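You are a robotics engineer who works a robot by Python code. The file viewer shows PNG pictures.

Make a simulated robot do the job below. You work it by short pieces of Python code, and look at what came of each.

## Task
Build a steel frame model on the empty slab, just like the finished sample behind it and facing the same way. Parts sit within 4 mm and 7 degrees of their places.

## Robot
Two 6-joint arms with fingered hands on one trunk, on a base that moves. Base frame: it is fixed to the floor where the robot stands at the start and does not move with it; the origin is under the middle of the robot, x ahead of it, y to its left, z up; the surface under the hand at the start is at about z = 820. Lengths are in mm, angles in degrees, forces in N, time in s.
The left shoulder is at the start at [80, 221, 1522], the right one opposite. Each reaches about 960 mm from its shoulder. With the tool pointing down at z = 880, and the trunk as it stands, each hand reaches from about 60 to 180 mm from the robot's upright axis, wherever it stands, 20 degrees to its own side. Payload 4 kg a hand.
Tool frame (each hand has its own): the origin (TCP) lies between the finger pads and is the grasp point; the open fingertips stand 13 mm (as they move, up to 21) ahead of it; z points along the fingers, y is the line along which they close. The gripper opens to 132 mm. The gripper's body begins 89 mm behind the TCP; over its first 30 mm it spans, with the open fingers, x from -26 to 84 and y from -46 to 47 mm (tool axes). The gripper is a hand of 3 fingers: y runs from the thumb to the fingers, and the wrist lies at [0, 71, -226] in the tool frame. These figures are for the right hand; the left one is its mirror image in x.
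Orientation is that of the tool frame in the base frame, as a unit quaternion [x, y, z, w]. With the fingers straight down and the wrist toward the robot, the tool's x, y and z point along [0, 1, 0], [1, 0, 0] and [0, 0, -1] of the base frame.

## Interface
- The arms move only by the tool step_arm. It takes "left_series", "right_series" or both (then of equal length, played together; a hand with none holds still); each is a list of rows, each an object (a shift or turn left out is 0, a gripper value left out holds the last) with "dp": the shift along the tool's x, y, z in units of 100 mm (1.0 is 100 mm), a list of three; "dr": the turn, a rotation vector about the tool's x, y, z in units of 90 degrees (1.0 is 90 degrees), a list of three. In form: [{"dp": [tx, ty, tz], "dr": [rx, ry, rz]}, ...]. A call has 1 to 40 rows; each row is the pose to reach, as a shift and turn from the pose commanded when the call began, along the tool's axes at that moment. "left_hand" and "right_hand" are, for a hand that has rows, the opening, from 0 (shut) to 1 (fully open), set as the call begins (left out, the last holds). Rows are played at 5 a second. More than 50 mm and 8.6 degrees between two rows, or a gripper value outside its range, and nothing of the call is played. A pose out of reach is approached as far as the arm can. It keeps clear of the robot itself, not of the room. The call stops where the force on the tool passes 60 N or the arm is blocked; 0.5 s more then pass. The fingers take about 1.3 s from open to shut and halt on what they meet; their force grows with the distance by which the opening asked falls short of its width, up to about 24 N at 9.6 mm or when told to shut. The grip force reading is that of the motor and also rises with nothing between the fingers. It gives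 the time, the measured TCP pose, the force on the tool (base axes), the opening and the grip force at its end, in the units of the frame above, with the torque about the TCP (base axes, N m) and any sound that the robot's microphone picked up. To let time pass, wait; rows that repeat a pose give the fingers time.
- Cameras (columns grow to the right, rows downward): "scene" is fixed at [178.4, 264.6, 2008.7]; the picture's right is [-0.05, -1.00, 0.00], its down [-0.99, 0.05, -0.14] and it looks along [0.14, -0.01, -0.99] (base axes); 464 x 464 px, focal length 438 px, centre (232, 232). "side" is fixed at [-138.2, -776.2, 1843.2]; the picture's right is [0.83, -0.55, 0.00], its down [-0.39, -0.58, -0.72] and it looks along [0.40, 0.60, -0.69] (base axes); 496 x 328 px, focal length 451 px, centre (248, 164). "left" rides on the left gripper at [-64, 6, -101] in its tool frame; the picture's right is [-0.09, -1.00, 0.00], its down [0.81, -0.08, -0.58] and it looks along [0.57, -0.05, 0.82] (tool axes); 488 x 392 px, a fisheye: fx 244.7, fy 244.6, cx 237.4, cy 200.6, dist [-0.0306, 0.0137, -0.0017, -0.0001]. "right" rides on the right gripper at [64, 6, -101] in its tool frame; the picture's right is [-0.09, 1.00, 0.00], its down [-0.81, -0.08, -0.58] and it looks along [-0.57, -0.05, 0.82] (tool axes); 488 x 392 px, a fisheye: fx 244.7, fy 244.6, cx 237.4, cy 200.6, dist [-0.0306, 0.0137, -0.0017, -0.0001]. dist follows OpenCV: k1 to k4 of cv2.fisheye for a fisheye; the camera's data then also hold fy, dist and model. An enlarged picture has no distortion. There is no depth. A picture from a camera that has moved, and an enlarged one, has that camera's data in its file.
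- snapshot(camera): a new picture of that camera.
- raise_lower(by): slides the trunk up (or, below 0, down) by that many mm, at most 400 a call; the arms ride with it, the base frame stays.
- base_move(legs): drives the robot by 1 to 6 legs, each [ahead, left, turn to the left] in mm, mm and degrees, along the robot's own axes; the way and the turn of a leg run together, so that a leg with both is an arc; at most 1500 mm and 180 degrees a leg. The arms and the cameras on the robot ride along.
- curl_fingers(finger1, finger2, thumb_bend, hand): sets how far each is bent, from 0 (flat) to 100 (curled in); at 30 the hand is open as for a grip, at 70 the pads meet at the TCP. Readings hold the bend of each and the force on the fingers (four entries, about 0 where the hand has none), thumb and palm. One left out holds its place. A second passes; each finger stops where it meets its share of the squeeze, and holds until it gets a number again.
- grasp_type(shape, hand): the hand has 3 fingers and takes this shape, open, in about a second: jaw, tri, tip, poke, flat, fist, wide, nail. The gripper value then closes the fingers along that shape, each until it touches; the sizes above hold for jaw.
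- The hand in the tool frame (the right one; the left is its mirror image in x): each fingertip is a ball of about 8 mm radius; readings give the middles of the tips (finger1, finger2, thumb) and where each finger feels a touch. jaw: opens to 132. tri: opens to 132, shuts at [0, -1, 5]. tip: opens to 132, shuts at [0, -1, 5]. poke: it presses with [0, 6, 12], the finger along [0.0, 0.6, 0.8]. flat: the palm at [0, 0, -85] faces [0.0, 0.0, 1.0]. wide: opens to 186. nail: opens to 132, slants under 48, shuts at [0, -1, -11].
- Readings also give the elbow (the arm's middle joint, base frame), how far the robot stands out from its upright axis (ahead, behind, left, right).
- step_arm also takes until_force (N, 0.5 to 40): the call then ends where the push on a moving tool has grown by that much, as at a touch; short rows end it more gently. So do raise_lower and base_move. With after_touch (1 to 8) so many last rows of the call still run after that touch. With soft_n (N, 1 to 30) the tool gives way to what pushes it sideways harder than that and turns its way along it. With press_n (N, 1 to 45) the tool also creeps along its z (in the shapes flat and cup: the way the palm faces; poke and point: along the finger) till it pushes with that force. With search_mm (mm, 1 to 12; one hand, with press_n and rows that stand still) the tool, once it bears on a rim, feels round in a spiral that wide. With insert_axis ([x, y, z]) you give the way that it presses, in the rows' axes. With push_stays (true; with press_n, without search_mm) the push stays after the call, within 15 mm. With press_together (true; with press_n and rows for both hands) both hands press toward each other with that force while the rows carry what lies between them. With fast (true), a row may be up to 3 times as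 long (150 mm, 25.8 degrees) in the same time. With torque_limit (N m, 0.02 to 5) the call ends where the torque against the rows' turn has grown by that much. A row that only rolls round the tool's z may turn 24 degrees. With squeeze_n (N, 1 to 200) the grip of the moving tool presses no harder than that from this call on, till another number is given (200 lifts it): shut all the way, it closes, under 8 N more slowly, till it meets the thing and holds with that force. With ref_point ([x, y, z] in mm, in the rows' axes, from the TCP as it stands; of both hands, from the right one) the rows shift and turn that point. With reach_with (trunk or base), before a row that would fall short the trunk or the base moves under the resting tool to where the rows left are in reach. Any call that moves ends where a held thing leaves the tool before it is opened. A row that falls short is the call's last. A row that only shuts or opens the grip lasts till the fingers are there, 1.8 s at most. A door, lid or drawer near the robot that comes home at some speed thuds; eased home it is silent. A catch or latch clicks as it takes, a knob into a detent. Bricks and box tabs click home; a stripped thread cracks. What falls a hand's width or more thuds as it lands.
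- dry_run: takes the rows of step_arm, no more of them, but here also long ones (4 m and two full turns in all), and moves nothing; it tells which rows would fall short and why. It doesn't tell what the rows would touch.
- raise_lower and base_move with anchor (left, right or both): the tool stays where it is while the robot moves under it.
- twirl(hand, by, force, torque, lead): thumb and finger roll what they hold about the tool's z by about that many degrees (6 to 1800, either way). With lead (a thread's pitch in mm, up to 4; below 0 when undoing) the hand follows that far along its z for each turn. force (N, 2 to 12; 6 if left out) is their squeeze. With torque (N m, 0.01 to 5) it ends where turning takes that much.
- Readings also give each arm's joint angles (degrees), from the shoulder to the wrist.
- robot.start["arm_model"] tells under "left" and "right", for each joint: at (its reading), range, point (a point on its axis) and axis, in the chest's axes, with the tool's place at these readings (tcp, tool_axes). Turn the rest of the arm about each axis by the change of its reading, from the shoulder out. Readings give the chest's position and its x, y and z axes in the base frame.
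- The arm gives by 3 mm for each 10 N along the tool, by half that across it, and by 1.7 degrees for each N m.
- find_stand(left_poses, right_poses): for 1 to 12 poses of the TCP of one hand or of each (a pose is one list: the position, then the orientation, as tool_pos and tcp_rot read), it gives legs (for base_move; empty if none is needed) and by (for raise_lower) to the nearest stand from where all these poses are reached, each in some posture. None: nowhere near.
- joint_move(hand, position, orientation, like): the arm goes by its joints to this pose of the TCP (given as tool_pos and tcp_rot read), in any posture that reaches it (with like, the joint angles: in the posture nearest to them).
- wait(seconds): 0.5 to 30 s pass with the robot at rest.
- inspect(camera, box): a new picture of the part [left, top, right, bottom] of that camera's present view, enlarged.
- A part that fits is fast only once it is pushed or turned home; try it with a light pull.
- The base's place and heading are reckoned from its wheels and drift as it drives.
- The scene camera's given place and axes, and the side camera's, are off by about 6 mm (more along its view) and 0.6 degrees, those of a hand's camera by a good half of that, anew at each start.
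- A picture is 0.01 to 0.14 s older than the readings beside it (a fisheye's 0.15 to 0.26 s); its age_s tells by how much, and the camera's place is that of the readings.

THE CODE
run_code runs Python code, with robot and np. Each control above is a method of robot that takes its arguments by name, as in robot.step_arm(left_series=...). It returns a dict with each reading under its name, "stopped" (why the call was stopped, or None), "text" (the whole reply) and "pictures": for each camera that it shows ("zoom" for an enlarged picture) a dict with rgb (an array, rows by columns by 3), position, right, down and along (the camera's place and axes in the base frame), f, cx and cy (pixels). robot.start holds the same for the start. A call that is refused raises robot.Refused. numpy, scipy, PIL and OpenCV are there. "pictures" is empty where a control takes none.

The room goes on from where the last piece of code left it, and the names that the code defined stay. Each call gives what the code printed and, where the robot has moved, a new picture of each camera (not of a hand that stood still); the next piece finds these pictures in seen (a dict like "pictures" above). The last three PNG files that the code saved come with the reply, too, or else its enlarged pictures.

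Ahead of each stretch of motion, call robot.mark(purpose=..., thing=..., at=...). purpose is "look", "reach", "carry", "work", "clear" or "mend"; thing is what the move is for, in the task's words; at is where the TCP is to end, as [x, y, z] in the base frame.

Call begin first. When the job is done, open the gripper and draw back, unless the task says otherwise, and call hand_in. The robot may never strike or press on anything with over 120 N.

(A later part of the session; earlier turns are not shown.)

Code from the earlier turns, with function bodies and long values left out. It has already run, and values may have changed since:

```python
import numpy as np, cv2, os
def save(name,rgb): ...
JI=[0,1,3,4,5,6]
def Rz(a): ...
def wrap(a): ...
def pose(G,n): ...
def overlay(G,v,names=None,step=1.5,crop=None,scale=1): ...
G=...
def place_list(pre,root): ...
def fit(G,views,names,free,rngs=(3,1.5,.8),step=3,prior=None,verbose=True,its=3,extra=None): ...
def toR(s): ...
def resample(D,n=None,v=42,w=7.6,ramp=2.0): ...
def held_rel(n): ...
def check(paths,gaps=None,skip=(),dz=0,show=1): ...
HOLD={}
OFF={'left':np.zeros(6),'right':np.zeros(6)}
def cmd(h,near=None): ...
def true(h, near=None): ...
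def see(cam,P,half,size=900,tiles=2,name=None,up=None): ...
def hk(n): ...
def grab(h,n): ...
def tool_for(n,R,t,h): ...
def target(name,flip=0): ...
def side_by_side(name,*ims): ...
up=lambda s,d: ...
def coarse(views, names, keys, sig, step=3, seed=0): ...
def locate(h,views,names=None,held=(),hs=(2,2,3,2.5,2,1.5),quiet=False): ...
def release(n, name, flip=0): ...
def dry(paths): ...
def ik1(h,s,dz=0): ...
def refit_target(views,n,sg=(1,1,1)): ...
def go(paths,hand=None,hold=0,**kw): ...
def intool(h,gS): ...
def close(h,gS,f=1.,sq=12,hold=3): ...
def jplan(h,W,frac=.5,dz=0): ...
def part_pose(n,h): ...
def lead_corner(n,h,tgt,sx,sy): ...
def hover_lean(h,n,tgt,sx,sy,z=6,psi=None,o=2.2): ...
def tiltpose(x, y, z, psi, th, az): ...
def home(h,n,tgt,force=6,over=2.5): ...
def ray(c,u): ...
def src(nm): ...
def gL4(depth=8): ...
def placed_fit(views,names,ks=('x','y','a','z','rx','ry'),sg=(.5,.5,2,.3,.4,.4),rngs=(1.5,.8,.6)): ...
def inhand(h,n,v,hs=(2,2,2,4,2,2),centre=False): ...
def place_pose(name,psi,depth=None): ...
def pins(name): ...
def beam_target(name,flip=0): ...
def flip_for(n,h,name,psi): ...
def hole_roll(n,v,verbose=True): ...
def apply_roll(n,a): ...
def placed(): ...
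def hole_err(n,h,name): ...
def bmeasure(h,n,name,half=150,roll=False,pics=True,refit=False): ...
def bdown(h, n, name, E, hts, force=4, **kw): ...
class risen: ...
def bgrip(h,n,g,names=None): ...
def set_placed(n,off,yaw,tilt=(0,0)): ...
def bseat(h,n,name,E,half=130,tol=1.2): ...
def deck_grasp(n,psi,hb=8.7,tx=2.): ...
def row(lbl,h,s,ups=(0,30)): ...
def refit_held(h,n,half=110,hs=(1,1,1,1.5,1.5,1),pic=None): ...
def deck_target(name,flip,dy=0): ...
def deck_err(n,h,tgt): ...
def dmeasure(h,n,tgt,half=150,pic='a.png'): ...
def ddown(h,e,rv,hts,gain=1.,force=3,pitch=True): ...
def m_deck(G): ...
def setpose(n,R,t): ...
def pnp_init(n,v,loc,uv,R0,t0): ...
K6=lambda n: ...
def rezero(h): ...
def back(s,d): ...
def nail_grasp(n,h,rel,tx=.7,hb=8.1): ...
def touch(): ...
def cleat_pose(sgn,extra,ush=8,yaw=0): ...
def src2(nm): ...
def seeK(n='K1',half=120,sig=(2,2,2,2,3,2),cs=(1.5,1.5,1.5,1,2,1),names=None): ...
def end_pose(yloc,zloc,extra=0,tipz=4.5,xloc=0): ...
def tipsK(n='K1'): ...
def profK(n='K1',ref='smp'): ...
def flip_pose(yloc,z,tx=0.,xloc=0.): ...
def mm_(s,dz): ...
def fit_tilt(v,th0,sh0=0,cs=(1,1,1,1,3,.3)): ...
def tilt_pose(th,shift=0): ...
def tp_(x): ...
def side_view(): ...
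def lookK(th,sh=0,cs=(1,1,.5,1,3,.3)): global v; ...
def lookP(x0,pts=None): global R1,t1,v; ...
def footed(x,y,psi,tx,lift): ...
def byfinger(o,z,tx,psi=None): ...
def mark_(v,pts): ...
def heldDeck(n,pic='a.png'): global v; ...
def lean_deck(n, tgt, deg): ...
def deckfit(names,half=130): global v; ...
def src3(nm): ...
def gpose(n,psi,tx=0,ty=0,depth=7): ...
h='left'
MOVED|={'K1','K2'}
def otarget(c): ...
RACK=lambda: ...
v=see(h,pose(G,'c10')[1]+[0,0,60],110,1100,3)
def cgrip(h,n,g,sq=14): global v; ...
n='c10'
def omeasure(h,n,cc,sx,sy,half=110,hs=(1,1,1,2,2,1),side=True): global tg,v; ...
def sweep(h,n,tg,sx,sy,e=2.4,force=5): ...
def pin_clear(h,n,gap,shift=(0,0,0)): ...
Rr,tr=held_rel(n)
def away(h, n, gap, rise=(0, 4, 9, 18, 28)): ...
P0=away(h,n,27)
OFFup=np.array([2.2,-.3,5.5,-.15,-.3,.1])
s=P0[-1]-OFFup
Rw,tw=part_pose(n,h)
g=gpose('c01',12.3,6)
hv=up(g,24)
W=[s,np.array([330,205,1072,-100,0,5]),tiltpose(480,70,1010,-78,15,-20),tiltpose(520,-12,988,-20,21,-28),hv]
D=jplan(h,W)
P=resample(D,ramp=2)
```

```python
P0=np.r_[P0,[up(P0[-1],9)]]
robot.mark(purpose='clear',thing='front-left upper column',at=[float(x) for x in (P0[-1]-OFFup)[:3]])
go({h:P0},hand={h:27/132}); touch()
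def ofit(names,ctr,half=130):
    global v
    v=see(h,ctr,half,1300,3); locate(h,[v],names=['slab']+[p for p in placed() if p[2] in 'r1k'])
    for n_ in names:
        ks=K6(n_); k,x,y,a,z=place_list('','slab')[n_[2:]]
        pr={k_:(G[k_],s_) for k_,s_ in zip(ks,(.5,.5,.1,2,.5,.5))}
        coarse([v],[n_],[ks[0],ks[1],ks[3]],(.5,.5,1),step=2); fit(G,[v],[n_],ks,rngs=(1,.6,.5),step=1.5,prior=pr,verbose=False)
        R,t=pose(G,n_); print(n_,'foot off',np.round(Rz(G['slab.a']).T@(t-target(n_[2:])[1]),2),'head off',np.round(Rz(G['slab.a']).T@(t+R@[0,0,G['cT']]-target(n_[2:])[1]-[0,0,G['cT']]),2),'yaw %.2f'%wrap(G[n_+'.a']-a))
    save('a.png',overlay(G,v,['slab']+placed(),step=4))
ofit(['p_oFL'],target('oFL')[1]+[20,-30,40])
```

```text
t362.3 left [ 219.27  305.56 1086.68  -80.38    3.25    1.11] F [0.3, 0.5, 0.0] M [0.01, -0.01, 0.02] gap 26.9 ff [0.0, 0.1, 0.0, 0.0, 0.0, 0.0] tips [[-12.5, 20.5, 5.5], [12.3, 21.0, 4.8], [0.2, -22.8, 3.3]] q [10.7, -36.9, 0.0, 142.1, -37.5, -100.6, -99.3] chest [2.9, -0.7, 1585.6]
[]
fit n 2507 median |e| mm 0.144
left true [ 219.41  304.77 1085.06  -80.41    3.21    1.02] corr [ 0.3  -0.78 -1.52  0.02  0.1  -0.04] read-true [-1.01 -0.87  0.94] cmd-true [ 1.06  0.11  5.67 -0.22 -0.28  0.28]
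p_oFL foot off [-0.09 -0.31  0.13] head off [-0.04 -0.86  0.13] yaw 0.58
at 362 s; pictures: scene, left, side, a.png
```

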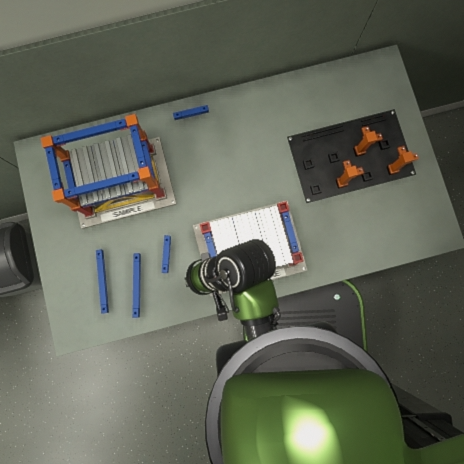

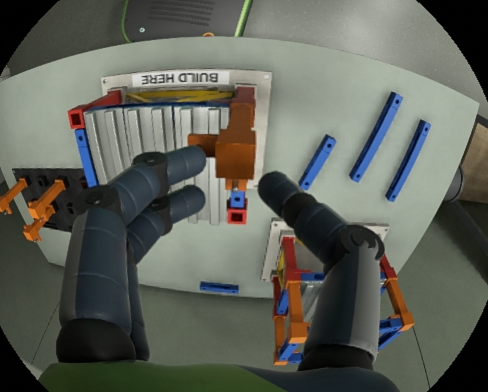

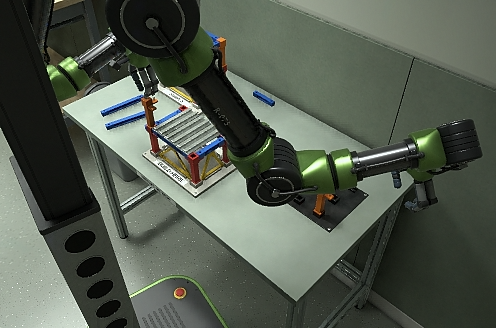

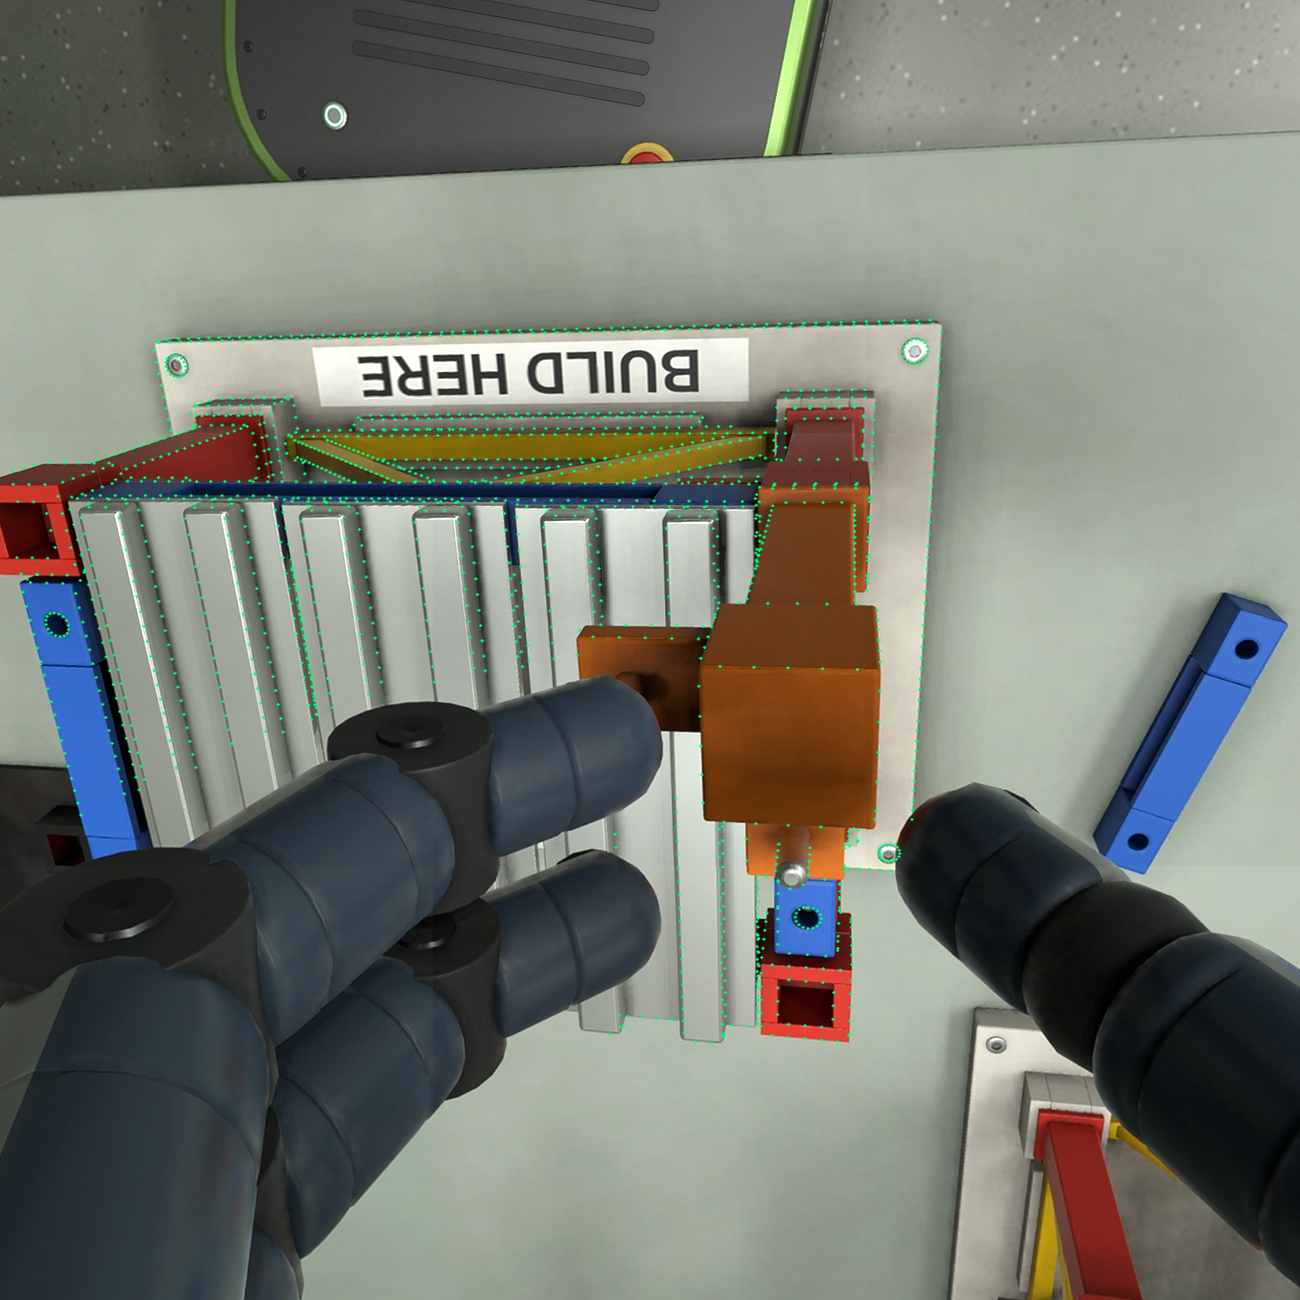

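```python
n='c01'; s=true(h); g=gpose(n,12.3,6); hv=up(g,28); hv[4]+=3
W=[s,np.array([330,205,1076,-100,0,5]),tiltpose(480,70,1012,-78,15,-20),tiltpose(518,-14,996,-18,24,-28),hv]
D=jplan(h,W); P=resample(D,ramp=2); check({h:P},{h:35},show=2)
if dry({h:P+OFF[h]}):
    robot.mark(purpose='reach',thing='back-left upper column',at=[float(x) for x in g[:3]])
    go({h:P+OFF[h]},hand={h:35/132})
    v=see(h,pose(G,n)[1]+[0,0,50],130,1200,3); locate(h,[v],names=RACK()); refit_target([v],n); g=gpose(n,G[n+'.a'],6); intool(h,g)
    save('a.png',overlay(G,v,RACK(),step=4))
```

```text
0 | l [ 229  301 1084  -82    3    1] q[   8  -35  141  -38 -101  -99] m  6   16 p_oFL | arms 301
 2 | l [ 288  261 1077  -92    1    3] q[  -7  -28  136  -40 -105  -95] m 10   45 p_oFL | arms 302
 4 | l [ 346  204 1061  -95    2    6] q[ -18  -19  127  -41 -108  -87] m  7   87 p_kR | arms 302
 6 | l [ 401  147 1037  -91    4    9] q[ -24  -10  116  -39 -109  -75] m  6   65 p_kR | arms 287
 8 | l [ 457   91 1016  -81    9   12] q[ -27    0  103  -33 -111  -58] m  4   69 p_rBR | arms 270
10 | l [ 490   48 1006  -68   16   12] q[ -28    5   94  -24 -111  -40] m  4   71 c01 | arms 265
12 | l [ 506   21 1001  -53   22    9] q[ -28    9   90  -15 -112  -25] m  3   63 c01 | arms 268
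14 | l [514   3 998 -37  25   3] q[ -28   11   87   -5 -112   -9] m  3   53 c01 | arms 271
16 | l [515 -12 992 -21  24  -2] q[ -28   13   83    4 -112    6] m  3   36 c01 | arms 271
18 | l [507 -25 984  -6  19  -5] q[ -28   15   79   12 -112   23] m  3   21 c01 | arms 246
20 | l [486 -37 973   6  12  -2] q[ -30   17   74   19 -112   39] m  3   12 c01 | arms 224
22 | l [473 -42 969  12   9   0] q[ -31   18   71   22 -112   48] m  3   14 c01 | arms 217
{'left m': (3.0, 16), 'left': (12.3, 'c01', 20), 'arms': (217, 22)}
['every row is in reach']
t368.0 left [474.77 -41.2  972.99  12.32   8.56   0.14] F [0.5, -0.1, -0.4] M [-0.01, 0.01, 0.05] gap 35.3 ff [0.0, 0.0, 0.1, 0.0, 0.1, 0.1] tips [[-11.7, 24.8, 5.2], [11.7, 26.0, 4.6], [0.1, -27.3, 3.5]] q [-30.6, 18.3, 0.0, 72.5, 22.7, -113.2, 47.8] chest [4.7, -1.9, 1585.9]
fit n 1514 median |e| mm 0.127
left true [474.   -41.74 973.19  12.34   8.67   0.35] corr [-0.8  -0.94 -0.05  0.22 -0.06  0.06] read-true [ 0.3   1.44 -0.19] cmd-true [-0.27 -0.07  1.42 -0.27  0.06 -0.07]
c01 moved in my model by [-0.03 -0.07  0.06]
tool off by (tool axes) [ -0.05   4.74 -31.93] [0.01 2.67 0.35]
at 368 s; pictures: scene, left, side, a.png
```

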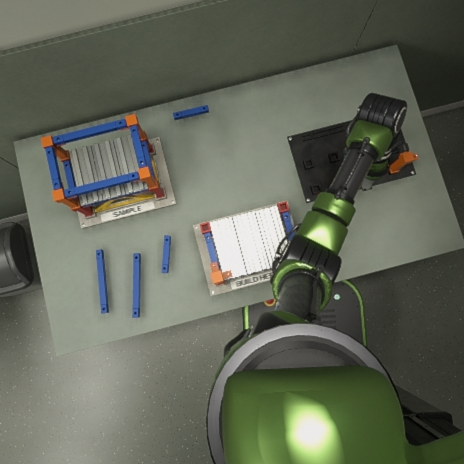

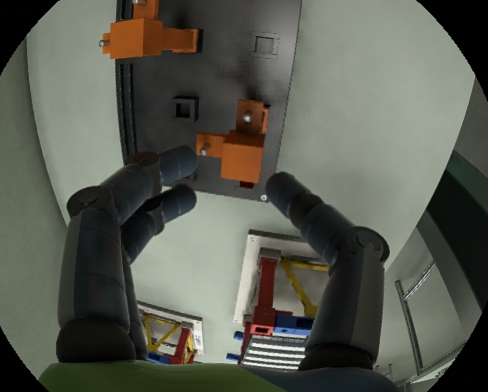

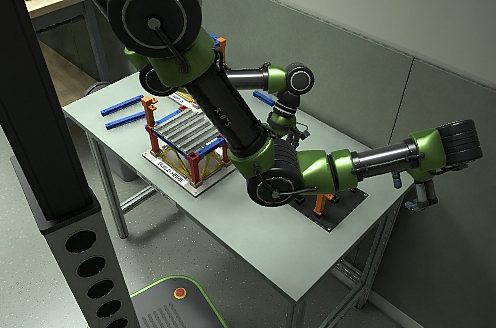

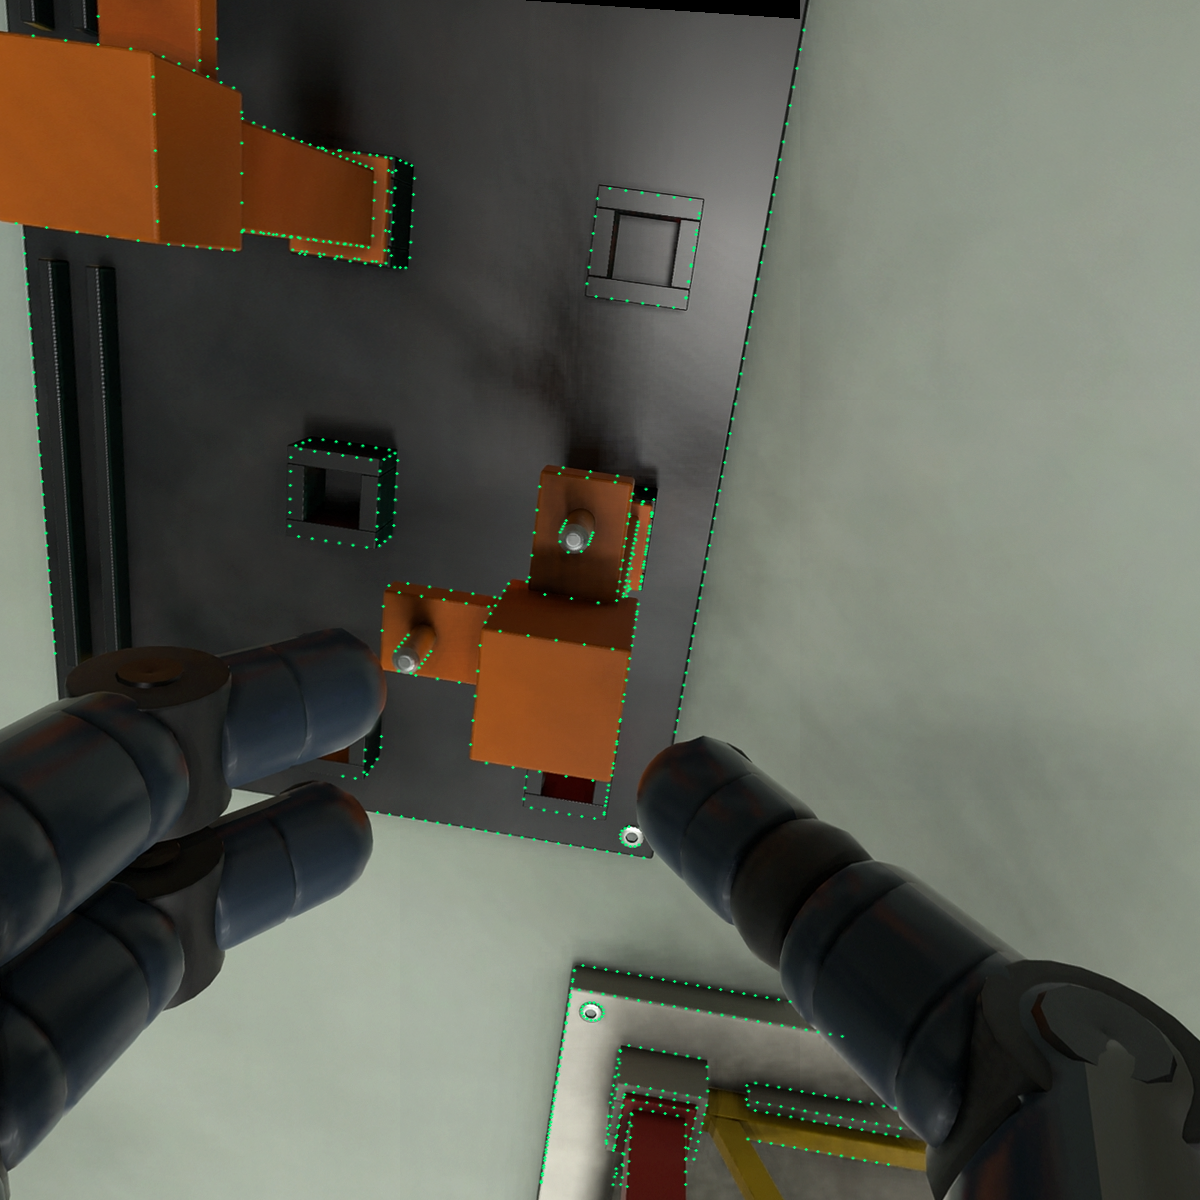

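```python
g=gpose(n,G[n+'.a'],6,depth=7.8)
P=np.array([up(g,d)+[0,0,0,0,t_,0] for d,t_ in((28,2),(21,1),(15,.3),(12,0))])+OFF[h]
go({h:P}); v=see(h,pose(G,n)[1]+[0,0,60],110,1100,3); locate(h,[v],names=RACK()); e=intool(h,up(g,12))
def cgrip(h,n,g,sq=14,tol=.5):
    global v
    go({h:np.array([up(g,d) for d in(9,5.5,2.5,0)])+OFF[h]},hold=1,until_force=3); touch()
    P=pose(G,n)[1]+[0,0,65]; v=see(h,P,100,1100,3); locate(h,[v],names=RACK()); e=intool(h,g)
    if np.abs(e).max()>2.5: print('too far off, not closing'); return False
    print('column centre in tool',toR(true(h)).T@(pose(G,n)[1]+[0,0,G['cT']-7]-true(h)[:3])); return True
cgrip(h,n,g)
```

```text
t369.2 left [472.12 -40.29 950.97  12.33   6.19  -0.16] F [-0.1, 0.2, -0.1] M [-0.01, -0.05, -0.02] gap 35.3 ff [0.1, 0.0, 0.0, 0.1, 0.0, 0.0] tips [[-11.7, 24.8, 5.2], [11.7, 26.0, 4.6], [0.1, -27.3, 3.5]] q [-29.9, 19.6, 0.0, 66.6, 23.6, -110.7, 45.7] chest [4.9, -1.9, 1585.9]
fit n 1343 median |e| mm 0.144
left true [472.27 -40.57 952.    12.37   6.37   0.08] corr [-0.   -0.74  0.76  0.27 -0.13  0.07] read-true [ 0.23  0.87 -1.  ] cmd-true [ 0.1  -1.49  1.56 -0.31 -0.31 -0.15]
tool off by (tool axes) [ 1.47 -0.08  0.12] [0.04 0.37 0.08]
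t370.4 left [472.95 -43.13 940.87  12.35   5.66  -0.3 ] F [1.0, 0.1, 0.4] M [-0.01, -0.01, 0.0] gap 35.3 ff [0.1, 0.1, 0.0, 0.0, 0.0, 0.1] tips [[-11.7, 24.8, 5.2], [11.7, 26.0, 4.6], [0.1, -27.3, 3.5]] q [-29.8, 20.5, 0.0, 63.3, 23.9, -108.8, 44.7] chest [4.7, -1.9, 1585.9]
[]
fit n 1282 median |e| mm 0.129
left true [472.03 -43.09 940.68  12.39   5.63  -0.21] corr [-0.8  -0.08 -0.28  0.08  0.04  0.04] read-true [ 0.07  0.89 -0.28] cmd-true [ 0.72 -0.39  1.01 -0.36  0.05  0.06]
tool off by (tool axes) [-0.94 -0.78 -0.63] [ 0.06 -0.37 -0.21]
column centre in tool [0.96 0.89 4.33]
at 370 s; pictures: scene, left, side, 2503_zoom.png, 2504_zoom.png, 2505_zoom.png
```

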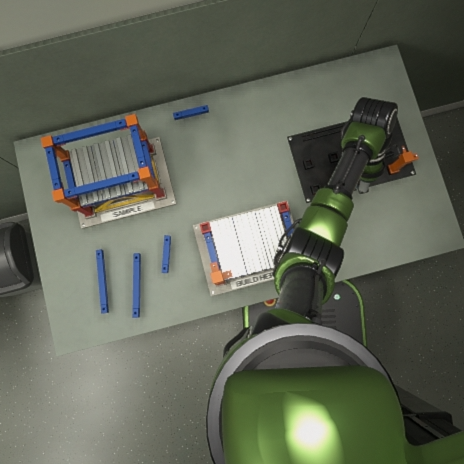

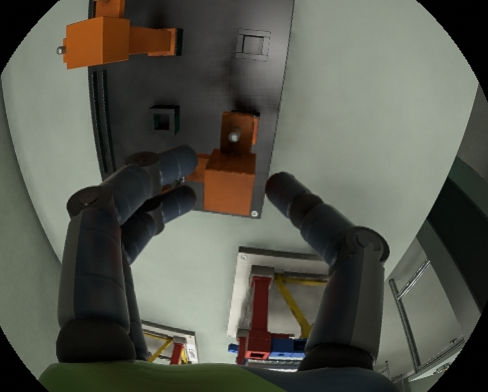

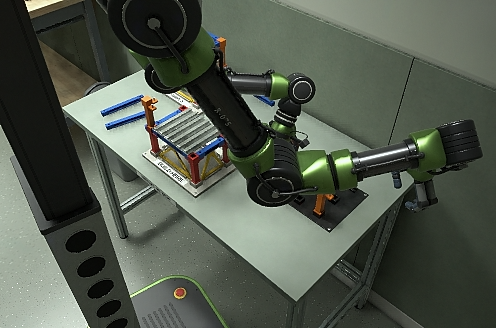

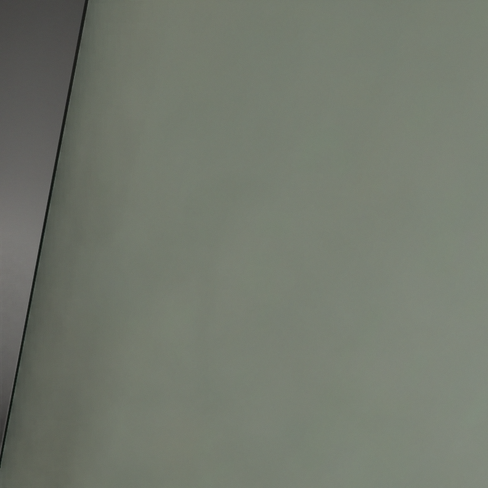

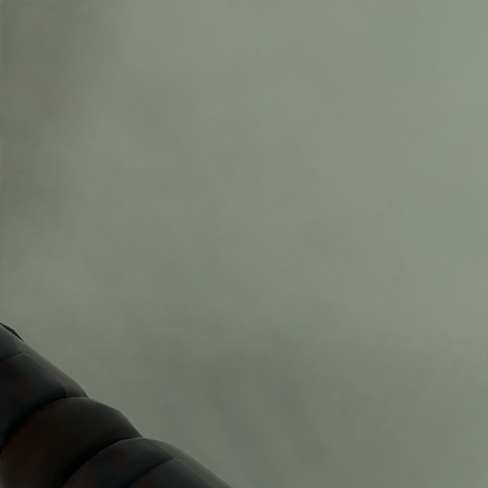

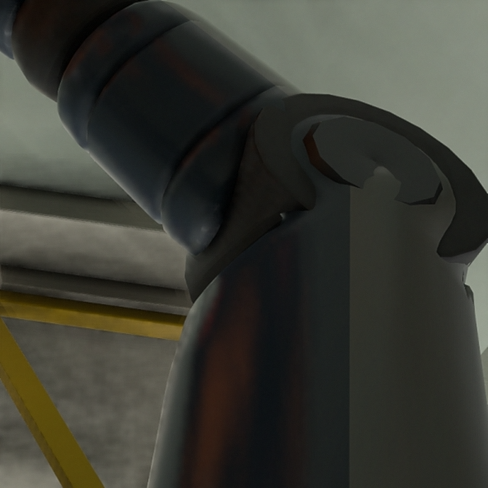

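```python
def cshut(h,n,g,f=1.,sq=14):
    global v
    close(h,g,f=f,sq=sq,hold=2); touch(); P=pose(G,n)[1]+[0,0,65]
    MOVED.add(n); v=see(h,P,100,1100,3); locate(h,[v],names=RACK()); grab(h,n); v['held']=dict(HOLD)
    ks=hk(n); pr={k:(G[k],1) for k in ks}; coarse([v],[n],ks,(1,1,1,1,1,1.5),step=2); fit(G,[v],[n],ks,rngs=(1,.6,.5),step=1.5,prior=pr); Rr,tr=held_rel(n); print('held',np.array([G[k] for k in ks]),'head',Rr@[0,0,G['cT']-7]+tr)
    save('a.png',overlay(G,v,RACK()+[n],step=4))
cshut(h,n,g,1.05)
```

```text
t371.7 left [471.05 -42.58 939.65  12.46   5.53  -0.4 ] F [-0.3, 0.6, -0.2] M [0.0, 0.01, -0.02] gap 19.4 ff [5.9, 3.8, 0.0, 0.0, 10.0, 0.0] tips [[-13.1, 16.7, 4.9], [12.0, 17.9, 4.8], [0.3, -18.1, 3.3]] q [-29.7, 20.5, 0.0, 63.2, 23.9, -108.7, 44.5] chest [4.8, -2.0, 1585.9]
['left_touch: [[-10.2, 12.0, 4.7], [11.0, 11.4, 5.2], [0.4, -12.1, 5.3]]']
fit n 1046 median |e| mm 0.151
left true [472.32 -42.17 939.4   12.38   5.65  -0.24] corr [ 1.05  0.08 -0.43  0.18 -0.08 -0.07] read-true [ 0.78  0.07 -0.6 ] cmd-true [ 1.07 -0.15  1.72 -0.36  0.04  0.09]
in hand [ 0.53 -8.99 99.37]
fit n 231 median |e| mm 0.081
held [-0.23 -9.38 99.59 -0.15 -0.65  1.32] head [ 0.25 -0.11  3.21]
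at 372 s; pictures: scene, left, side, a.png
```

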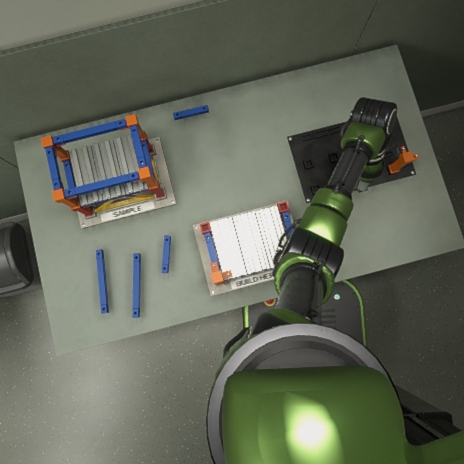

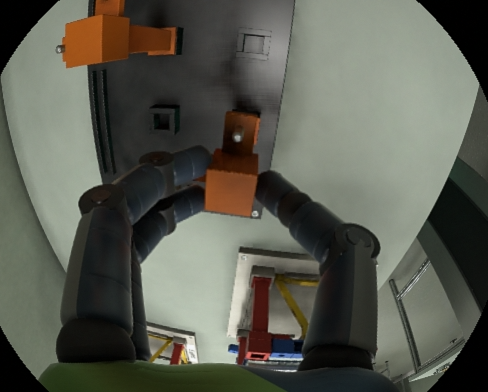

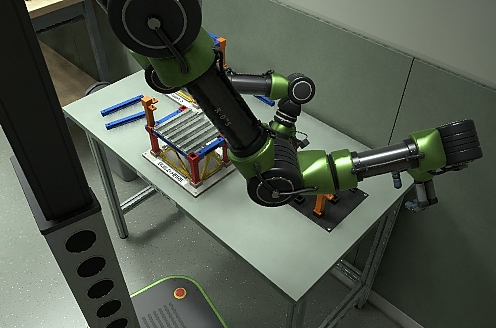

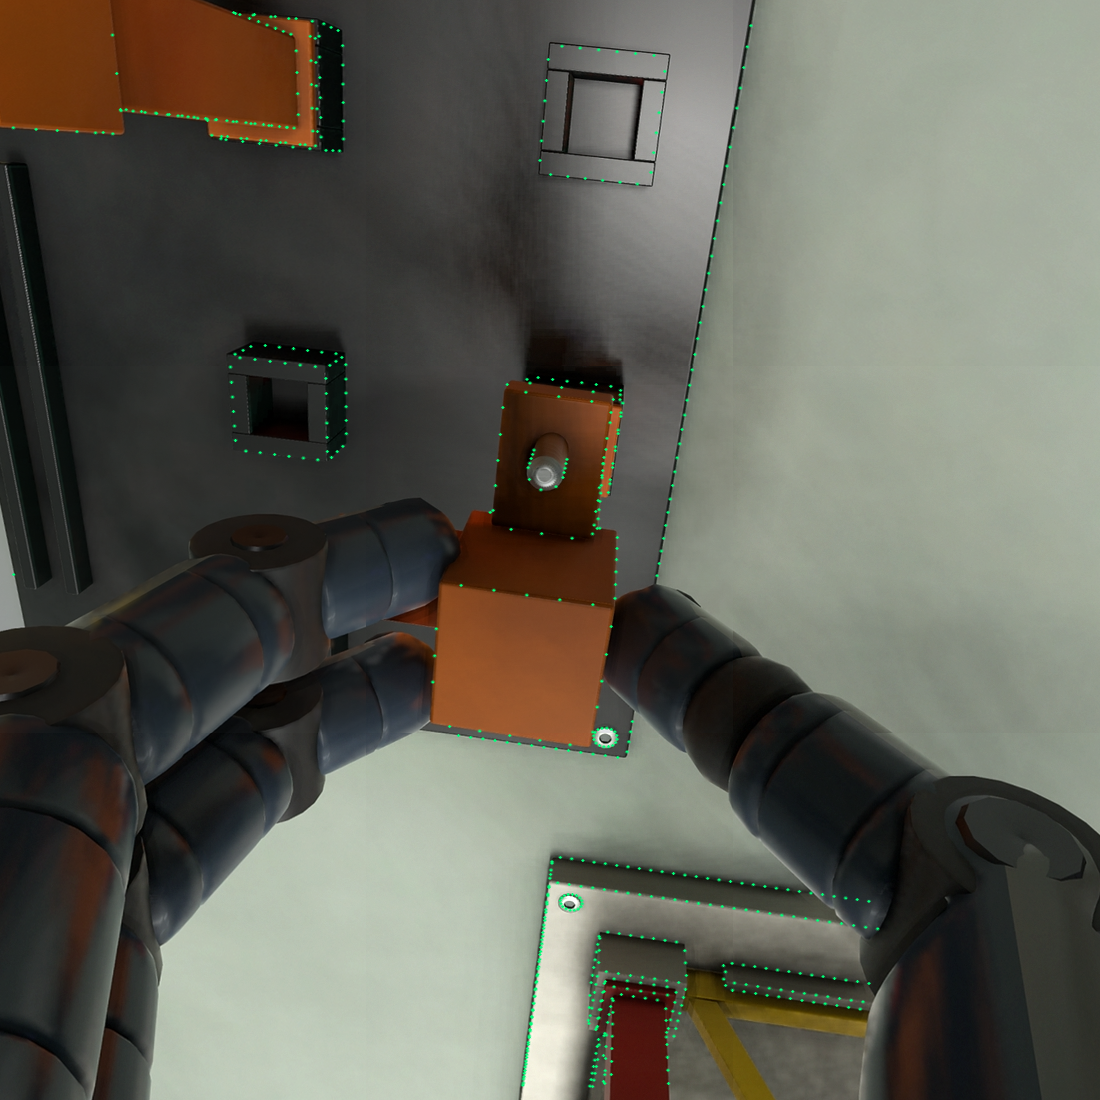

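```python
cc='BL'; tg=otarget(cc)
for sx,sy in((1,-1),(1,1),(-1,-1),(-1,1)):
    hv=hover_lean(h,n,tg,sx,sy,z=8,psi=-78)-OFF[h]; q,m=ik1(h,hv); print(sx,sy,np.round(hv,1),round(m,1),np.round(q[JI]))
s0=tool_for(n,*tg,h); print(s0,ik1(h,s0))
sx,sy=-1,1
hv=hover_lean(h,n,tg,sx,sy,z=9,psi=-78)-OFF[h]
s=true(h); pre=np.array([up(s,d) for d in(3,9,16,22)])
W=[pre[-1],tiltpose(495,-28,978,2,14,-15),tiltpose(540,15,995,-30,20,-25),tiltpose(505,120,1035,-85,12,-15),np.array([410,265,1100,-95,4,6]),up(hv,20),hv]
for w in W: print(np.round(w,1),ik1(h,w))
D=jplan(h,W); P=np.r_[pre,resample(D,ramp=2.5)]; check({h:P},{h:22},show=1)
```

```text
1 -1 [ 360.5  323.2 1072.8  -76.2   -2.2   -7. ] -0.7 [   6.   -7.  118.  -46. -116. -104.]
1 1 [ 355.1  348.2 1072.7  -75.1   12.7   -7.6] 2.0 [  21.   -6.  119.  -30. -113. -112.]
-1 -1 [ 335.6  317.8 1072.7  -76.6   -1.9    7.9] 10.9 [   4.  -20.  129.  -44. -104.  -91.]
-1 1 [ 330.2  342.8 1072.7  -77.6   13.1    7.8] 8.5 [  24.  -19.  130.  -25.  -98. -104.]
[ 345.34  333.01 1051.69  -76.38    5.49    0.28] (array([  13.55,  -14.15,    0.  ,  122.28,  -35.78, -104.75, -100.28]), np.float64(10.252828196216754))
[472.3 -42.2 961.4  12.4   5.6  -0.2] (array([ -29.78,   20.02,    0.  ,   67.45,   24.42, -112.29,   46.39]), np.float64(2.7094412963582215))
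[495.  -28.  978.    2.5  13.4  -4.2] (array([ -28.21,   16.66,    0.  ,   75.74,   17.64, -113.22,   32.75]), np.float64(1.7797492520408866))
[540.   15.  995.  -30.3  19.9   1.8] (array([ -24.73,   17.14,    0.  ,   78.02,   -3.54, -115.  ,   -5.63]), np.float64(0.0019860562312032926))
[ 505.   120.  1035.   -85.4    4.1   11.3] (array([ -22.31,    5.49,    0.  ,   98.37,  -38.55, -108.6 ,  -69.81]), np.float64(6.396322370775991))
[ 410  265 1100  -95    4    6] (array([  -1.3 ,   -9.19,    0.  ,  125.85,  -36.91, -104.88, -104.91]), np.float64(10.123339480091346))
[ 330.2  342.8 1093.7  -77.6   13.1    7.8] (array([  24.03,  -18.4 ,    0.  ,  133.32,  -25.56, -101.48, -106.21]), np.float64(9.595016594635894))
[ 330.2  342.8 1073.7  -77.6   13.1    7.8] (array([  24.02,  -19.42,    0.  ,  130.59,  -25.28,  -98.11, -104.58]), np.float64(8.580989898778316))
 0 | l [472 -42 942  12   6   0] q[ -30   21   63   24 -109   45] m  6   50 c12 held   -5 rack | arms 221
 1 | l [472 -42 948  12   6   0] q[ -30   20   65   24 -110   45] m  5   52 c12 held   -6 rack | arms 220
 2 | l [472 -42 955  12   6   0] q[ -30   20   66   24 -111   46] m  4   55 c12 held    1 rack | arms 219
 3 | l [472 -42 961  12   6   0] q[ -30   20   67   24 -112   46] m  3   57 c12 held    7 rack | arms 218
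 4 | l [475 -41 963  11   6  -1] q[ -30   20   68   24 -112   45] m  3   57 c12 held    8 rack | arms 219
 5 | l [483 -36 968   8   9  -2] q[ -29   19   71   21 -113   40] m  2   58 c12 held   13 rack | arms 225
 6 | l [495 -29 975   2  13  -4] q[ -28   17   74   18 -113   33] m  2   59 c12 held   27 rack | arms 234
 7 | l [508 -20 980  -4  16  -4] q[ -27   17   76   13 -114   24] m  1   63 c12 held   28 rack | arms 245
 8 | l [520 -11 985 -12  18  -3] q[ -27   17   77    8 -114   16] m  1   69 c12 held   31 rack | arms 257
 9 | l [529  -1 989 -19  20  -1] q[ -26   17   77    3 -114    7] m  1   76 c12 held   36 rack | arms 270
10 | l [535   9 993 -27  21   1] q[ -25   16   79   -1 -114   -2] m  1   84 c12 held   41 rack | arms 285
11 | l [538  19 997 -35  21   3] q[ -25   15   81   -6 -114  -10] m  1   93 c12 held   47 rack | arms 288
12 | l [ 539   29 1001  -43   21    5] q[ -24   14   83  -11 -113  -19] m  2  103 c12 held   55 rack | arms 290
13 | l [ 538   41 1005  -51   20    8] q[ -24   13   85  -15 -113  -27] m  2  107 p_rBR held   55 rack | arms 293
14 | l [ 534   54 1010  -59   18   10] q[ -24   12   88  -20 -112  -36] m  3  108 p_rBR held   58 rack | arms 295
15 | l [ 529   68 1015  -66   16   11] q[ -23   10   90  -25 -111  -44] m  4  112 p_rBR held   63 rack | arms 297
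16 | l [ 521   88 1022  -73   13   12] q[ -22    8   94  -29 -110  -54] m  5  119 p_rBR held   71 rack | arms 300
17 | l [ 510  114 1031  -80    9   12] q[ -21    6   98  -33 -109  -64] m  6  120 p_rBR held   89 rack | arms 301
18 | l [ 494  149 1044  -85    6   10] q[ -18    3  104  -36 -108  -75] m  7  112 p_rBR held   91 p_rBR | arms 302
19 | l [ 475  183 1058  -89    5    9] q[ -14    0  110  -38 -107  -84] m  8  111 p_kR held   84 p_rBR | arms 302
20 | l [ 454  216 1072  -91    5    8] q[  -9   -4  116  -37 -106  -92] m  9  114 p_kR held   73 p_kR | arms 302
21 | l [ 430  248 1084  -92    5    7] q[  -4   -7  121  -36 -105  -98] m 10  118 p_kM held   58 p_kM | arms 302
22 | l [ 404  278 1092  -91    6    6] q[   2  -10  126  -35 -104 -103] m 11  122 p_kM held   45 p_kM | arms 302
23 | l [ 375  308 1095  -87    8    7] q[  10  -13  129  -32 -103 -105] m 12  117 p_oFL held   28 p_kL | arms 302
24 | l [ 346  332 1092  -81   11    7] q[  19  -17  132  -28 -102 -106] m 11   92 p_oFL held   19 p_kL | arms 301
25 | l [ 330  343 1082  -78   13    8] q[  24  -19  132  -25 -100 -105] m  9   76 p_oFL held   15 p_kL | arms 300
26 | l [ 330  343 1074  -78   13    8] q[  24  -19  131  -25  -98 -105] m  9   72 p_oFL held    7 p_rBL | arms 300
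{'left m': (0.7, 9), 'left': (50.4, 'c12', 0), 'arms': (218, 3)}
at 372 s; pictures: none, as the robot has not moved
```

```python
sx,sy=-1,-1
hv=hover_lean(h,n,tg,sx,sy,z=9,psi=-78)-OFF[h]
W=[pre[-1],tiltpose(495,-28,976,2,18,-18),tiltpose(540,15,990,-30,25,-25),tiltpose(505,120,1035,-85,12,-15),np.array([410,258,1100,-95,0,6]),up(hv,20),hv]
D=jplan(h,W); P=np.r_[pre,resample(D,ramp=2.5)]; check({h:P},{h:22},show=1)
u=np.linspace(0,1,len(P))[:,None]**2; OFe=np.array([2.2,-.3,5.,-.15,-.3,.1]); Pc=P+OFF[h]*(1-u)+OFe*u; Pc[:4,2]+=[0.5,1.5,2,2]; Pc[4:,2]+=2*(1-u[4:,0])
if dry({h:Pc}):
    robot.mark(purpose='carry',thing='back-left upper column',at=[float(x) for x in s0[:3]])
    go({h:Pc},hold=2); touch(); omeasure(h,n,cc,sx,sy,hs=(2,2,2,2.5,2,1.5))
    w=see('side',tg[1]+[0,0,45],80,800,1); w2=see('scene',tg[1]+[0,0,45],80,800,1); side_by_side('b.png',overlay(G,w,[n,'p_rBL','p_1B','p_1L'],step=5),overlay(G,w2,[n,'p_rBL','p_1B','p_1L'],step=5))
```

```text
0 | l [472 -42 942  12   6   0] q[ -30   21   63   24 -109   45] m  6   50 c12 held   -5 rack | arms 221
 1 | l [472 -42 948  12   6   0] q[ -30   20   65   24 -110   45] m  5   52 c12 held   -6 rack | arms 220
 2 | l [472 -42 955  12   6   0] q[ -30   20   66   24 -111   46] m  4   55 c12 held    1 rack | arms 219
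 3 | l [472 -42 961  12   6   0] q[ -30   20   67   24 -112   46] m  3   57 c12 held    7 rack | arms 218
 4 | l [475 -41 962  12   7  -1] q[ -30   19   69   24 -112   45] m  3   57 c12 held    7 rack | arms 220
 5 | l [482 -37 965   9  10  -3] q[ -29   18   72   22 -111   41] m  4   57 c12 held   10 rack | arms 226
 6 | l [492 -31 971   5  14  -5] q[ -29   16   76   18 -111   34] m  4   58 c12 held   24 rack | arms 236
 7 | l [504 -23 976  -1  18  -6] q[ -28   14   79   14 -110   26] m  5   61 c12 held   25 rack | arms 247
 8 | l [516 -14 981  -9  22  -4] q[ -27   14   80   10 -110   18] m  5   66 c12 held   28 rack | arms 259
 9 | l [526  -4 984 -16  24  -2] q[ -26   14   81    5 -110   10] m  5   73 c12 held   33 rack | arms 271
10 | l [533   5 988 -24  25   0] q[ -25   13   82    0 -110    1] m  5   80 c12 held   38 rack | arms 284
11 | l [537  15 992 -33  26   3] q[ -25   13   83   -4 -110   -7] m  5   89 c12 held   43 rack | arms 287
12 | l [539  25 997 -41  25   6] q[ -24   12   85   -9 -110  -15] m  5   98 c12 held   51 rack | arms 289
13 | l [ 538   36 1001  -49   24    8] q[ -24   11   87  -13 -110  -24] m  5  103 p_rBR held   57 rack | arms 292
14 | l [ 535   48 1006  -57   22   11] q[ -24   10   89  -18 -110  -32] m  5  104 p_rBR held   57 rack | arms 294
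15 | l [ 531   61 1012  -64   19   12] q[ -23    9   91  -22 -109  -40] m  6  108 p_rBR held   61 rack | arms 296
16 | l [ 525   78 1018  -71   15   13] q[ -23    8   93  -27 -109  -49] m  6  114 p_rBR held   66 rack | arms 299
17 | l [ 516  100 1026  -77   11   13] q[ -22    6   97  -31 -109  -58] m  6  120 p_rBR held   78 rack | arms 301
18 | l [ 502  130 1037  -83    7   12] q[ -20    4  101  -36 -108  -69] m  7  115 p_rBR held   91 p_rBR | arms 301
19 | l [ 484  164 1051  -88    4   10] q[ -17    1  107  -39 -108  -79] m  7  111 p_rBR held   90 p_rBR | arms 302
20 | l [ 463  197 1066  -91    3    9] q[ -13   -2  113  -40 -107  -87] m  8  110 p_kR held   79 p_rBR | arms 302
21 | l [ 439  228 1080  -92    1    8] q[ -10   -6  118  -41 -106  -94] m  9  115 p_kR held   64 p_kM | arms 302
22 | l [ 412  257 1090  -91    0    7] q[  -6  -10  124  -42 -106  -98] m  9  119 p_kM held   49 p_kM | arms 302
23 | l [ 381  285 1096  -87   -1    7] q[  -2  -13  128  -43 -106  -99] m  9  122 p_kM held   31 p_kL | arms 302
24 | l [ 352  307 1093  -80   -1    7] q[   2  -17  130  -44 -106  -95] m  9   96 p_oFL held   18 p_kL | arms 302
25 | l [ 336  318 1082  -77   -2    8] q[   4  -20  130  -44 -105  -92] m 10   77 p_oFL held   16 p_rBL | arms 302
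26 | l [ 336  318 1074  -77   -2    8] q[   4  -20  129  -44 -104  -91] m 11   74 p_oFL held    7 p_rBL | arms 302
{'left m': (2.7, 3), 'left': (50.4, 'c12', 0), 'arms': (218, 3)}
['every row is in reach']
t377.8 left [ 335.55  318.65 1075.91  -76.49   -1.98    8.19] F [0.2, -0.8, -1.5] M [0.0, 0.0, 0.02] gap 19.6 ff [7.2, 6.8, 0.1, 0.0, 13.8, 0.1] tips [[-13.1, 16.7, 4.9], [12.0, 17.9, 4.3], [0.3, -18.1, 3.3]] q [3.3, -20.3, 0.0, 129.5, -44.4, -104.5, -90.6] chest [2.3, -0.7, 1586.1]
['left_touch: [[-11.8, 10.5, 4.6], [11.4, 12.4, 4.2], [-0.3, -11.4, 4.1]]']
fit n 1226 median |e| mm 0.145
fit n 199 median |e| mm 0.050
held c01 [ 3.34 -7.66 99.23 -1.07  1.62  1.68] sd [0.38 0.06 0.19 0.04 0.24 0.13]
left true [ 335.2   317.93 1076.15  -76.57   -1.89    8.13] corr [-0.34 -0.46  0.33 -0.1   0.03 -0.08] read-true [ 0.   -0.13  0.35] cmd-true [ 2.57 -0.41  2.56 -0.2  -0.26 -0.09]
p_rBL moved in my model by [-0.   -0.15 -0.44]
peg centre (slab axes) [ 6.37  0.72 12.37] corner heights over the rim [10.35 11.97 12.77 14.39] lean [-9.93 -6.6 ]
yaw 0.14088959047755192
at 378 s; pictures: scene, left, side, a.png, b.png
```

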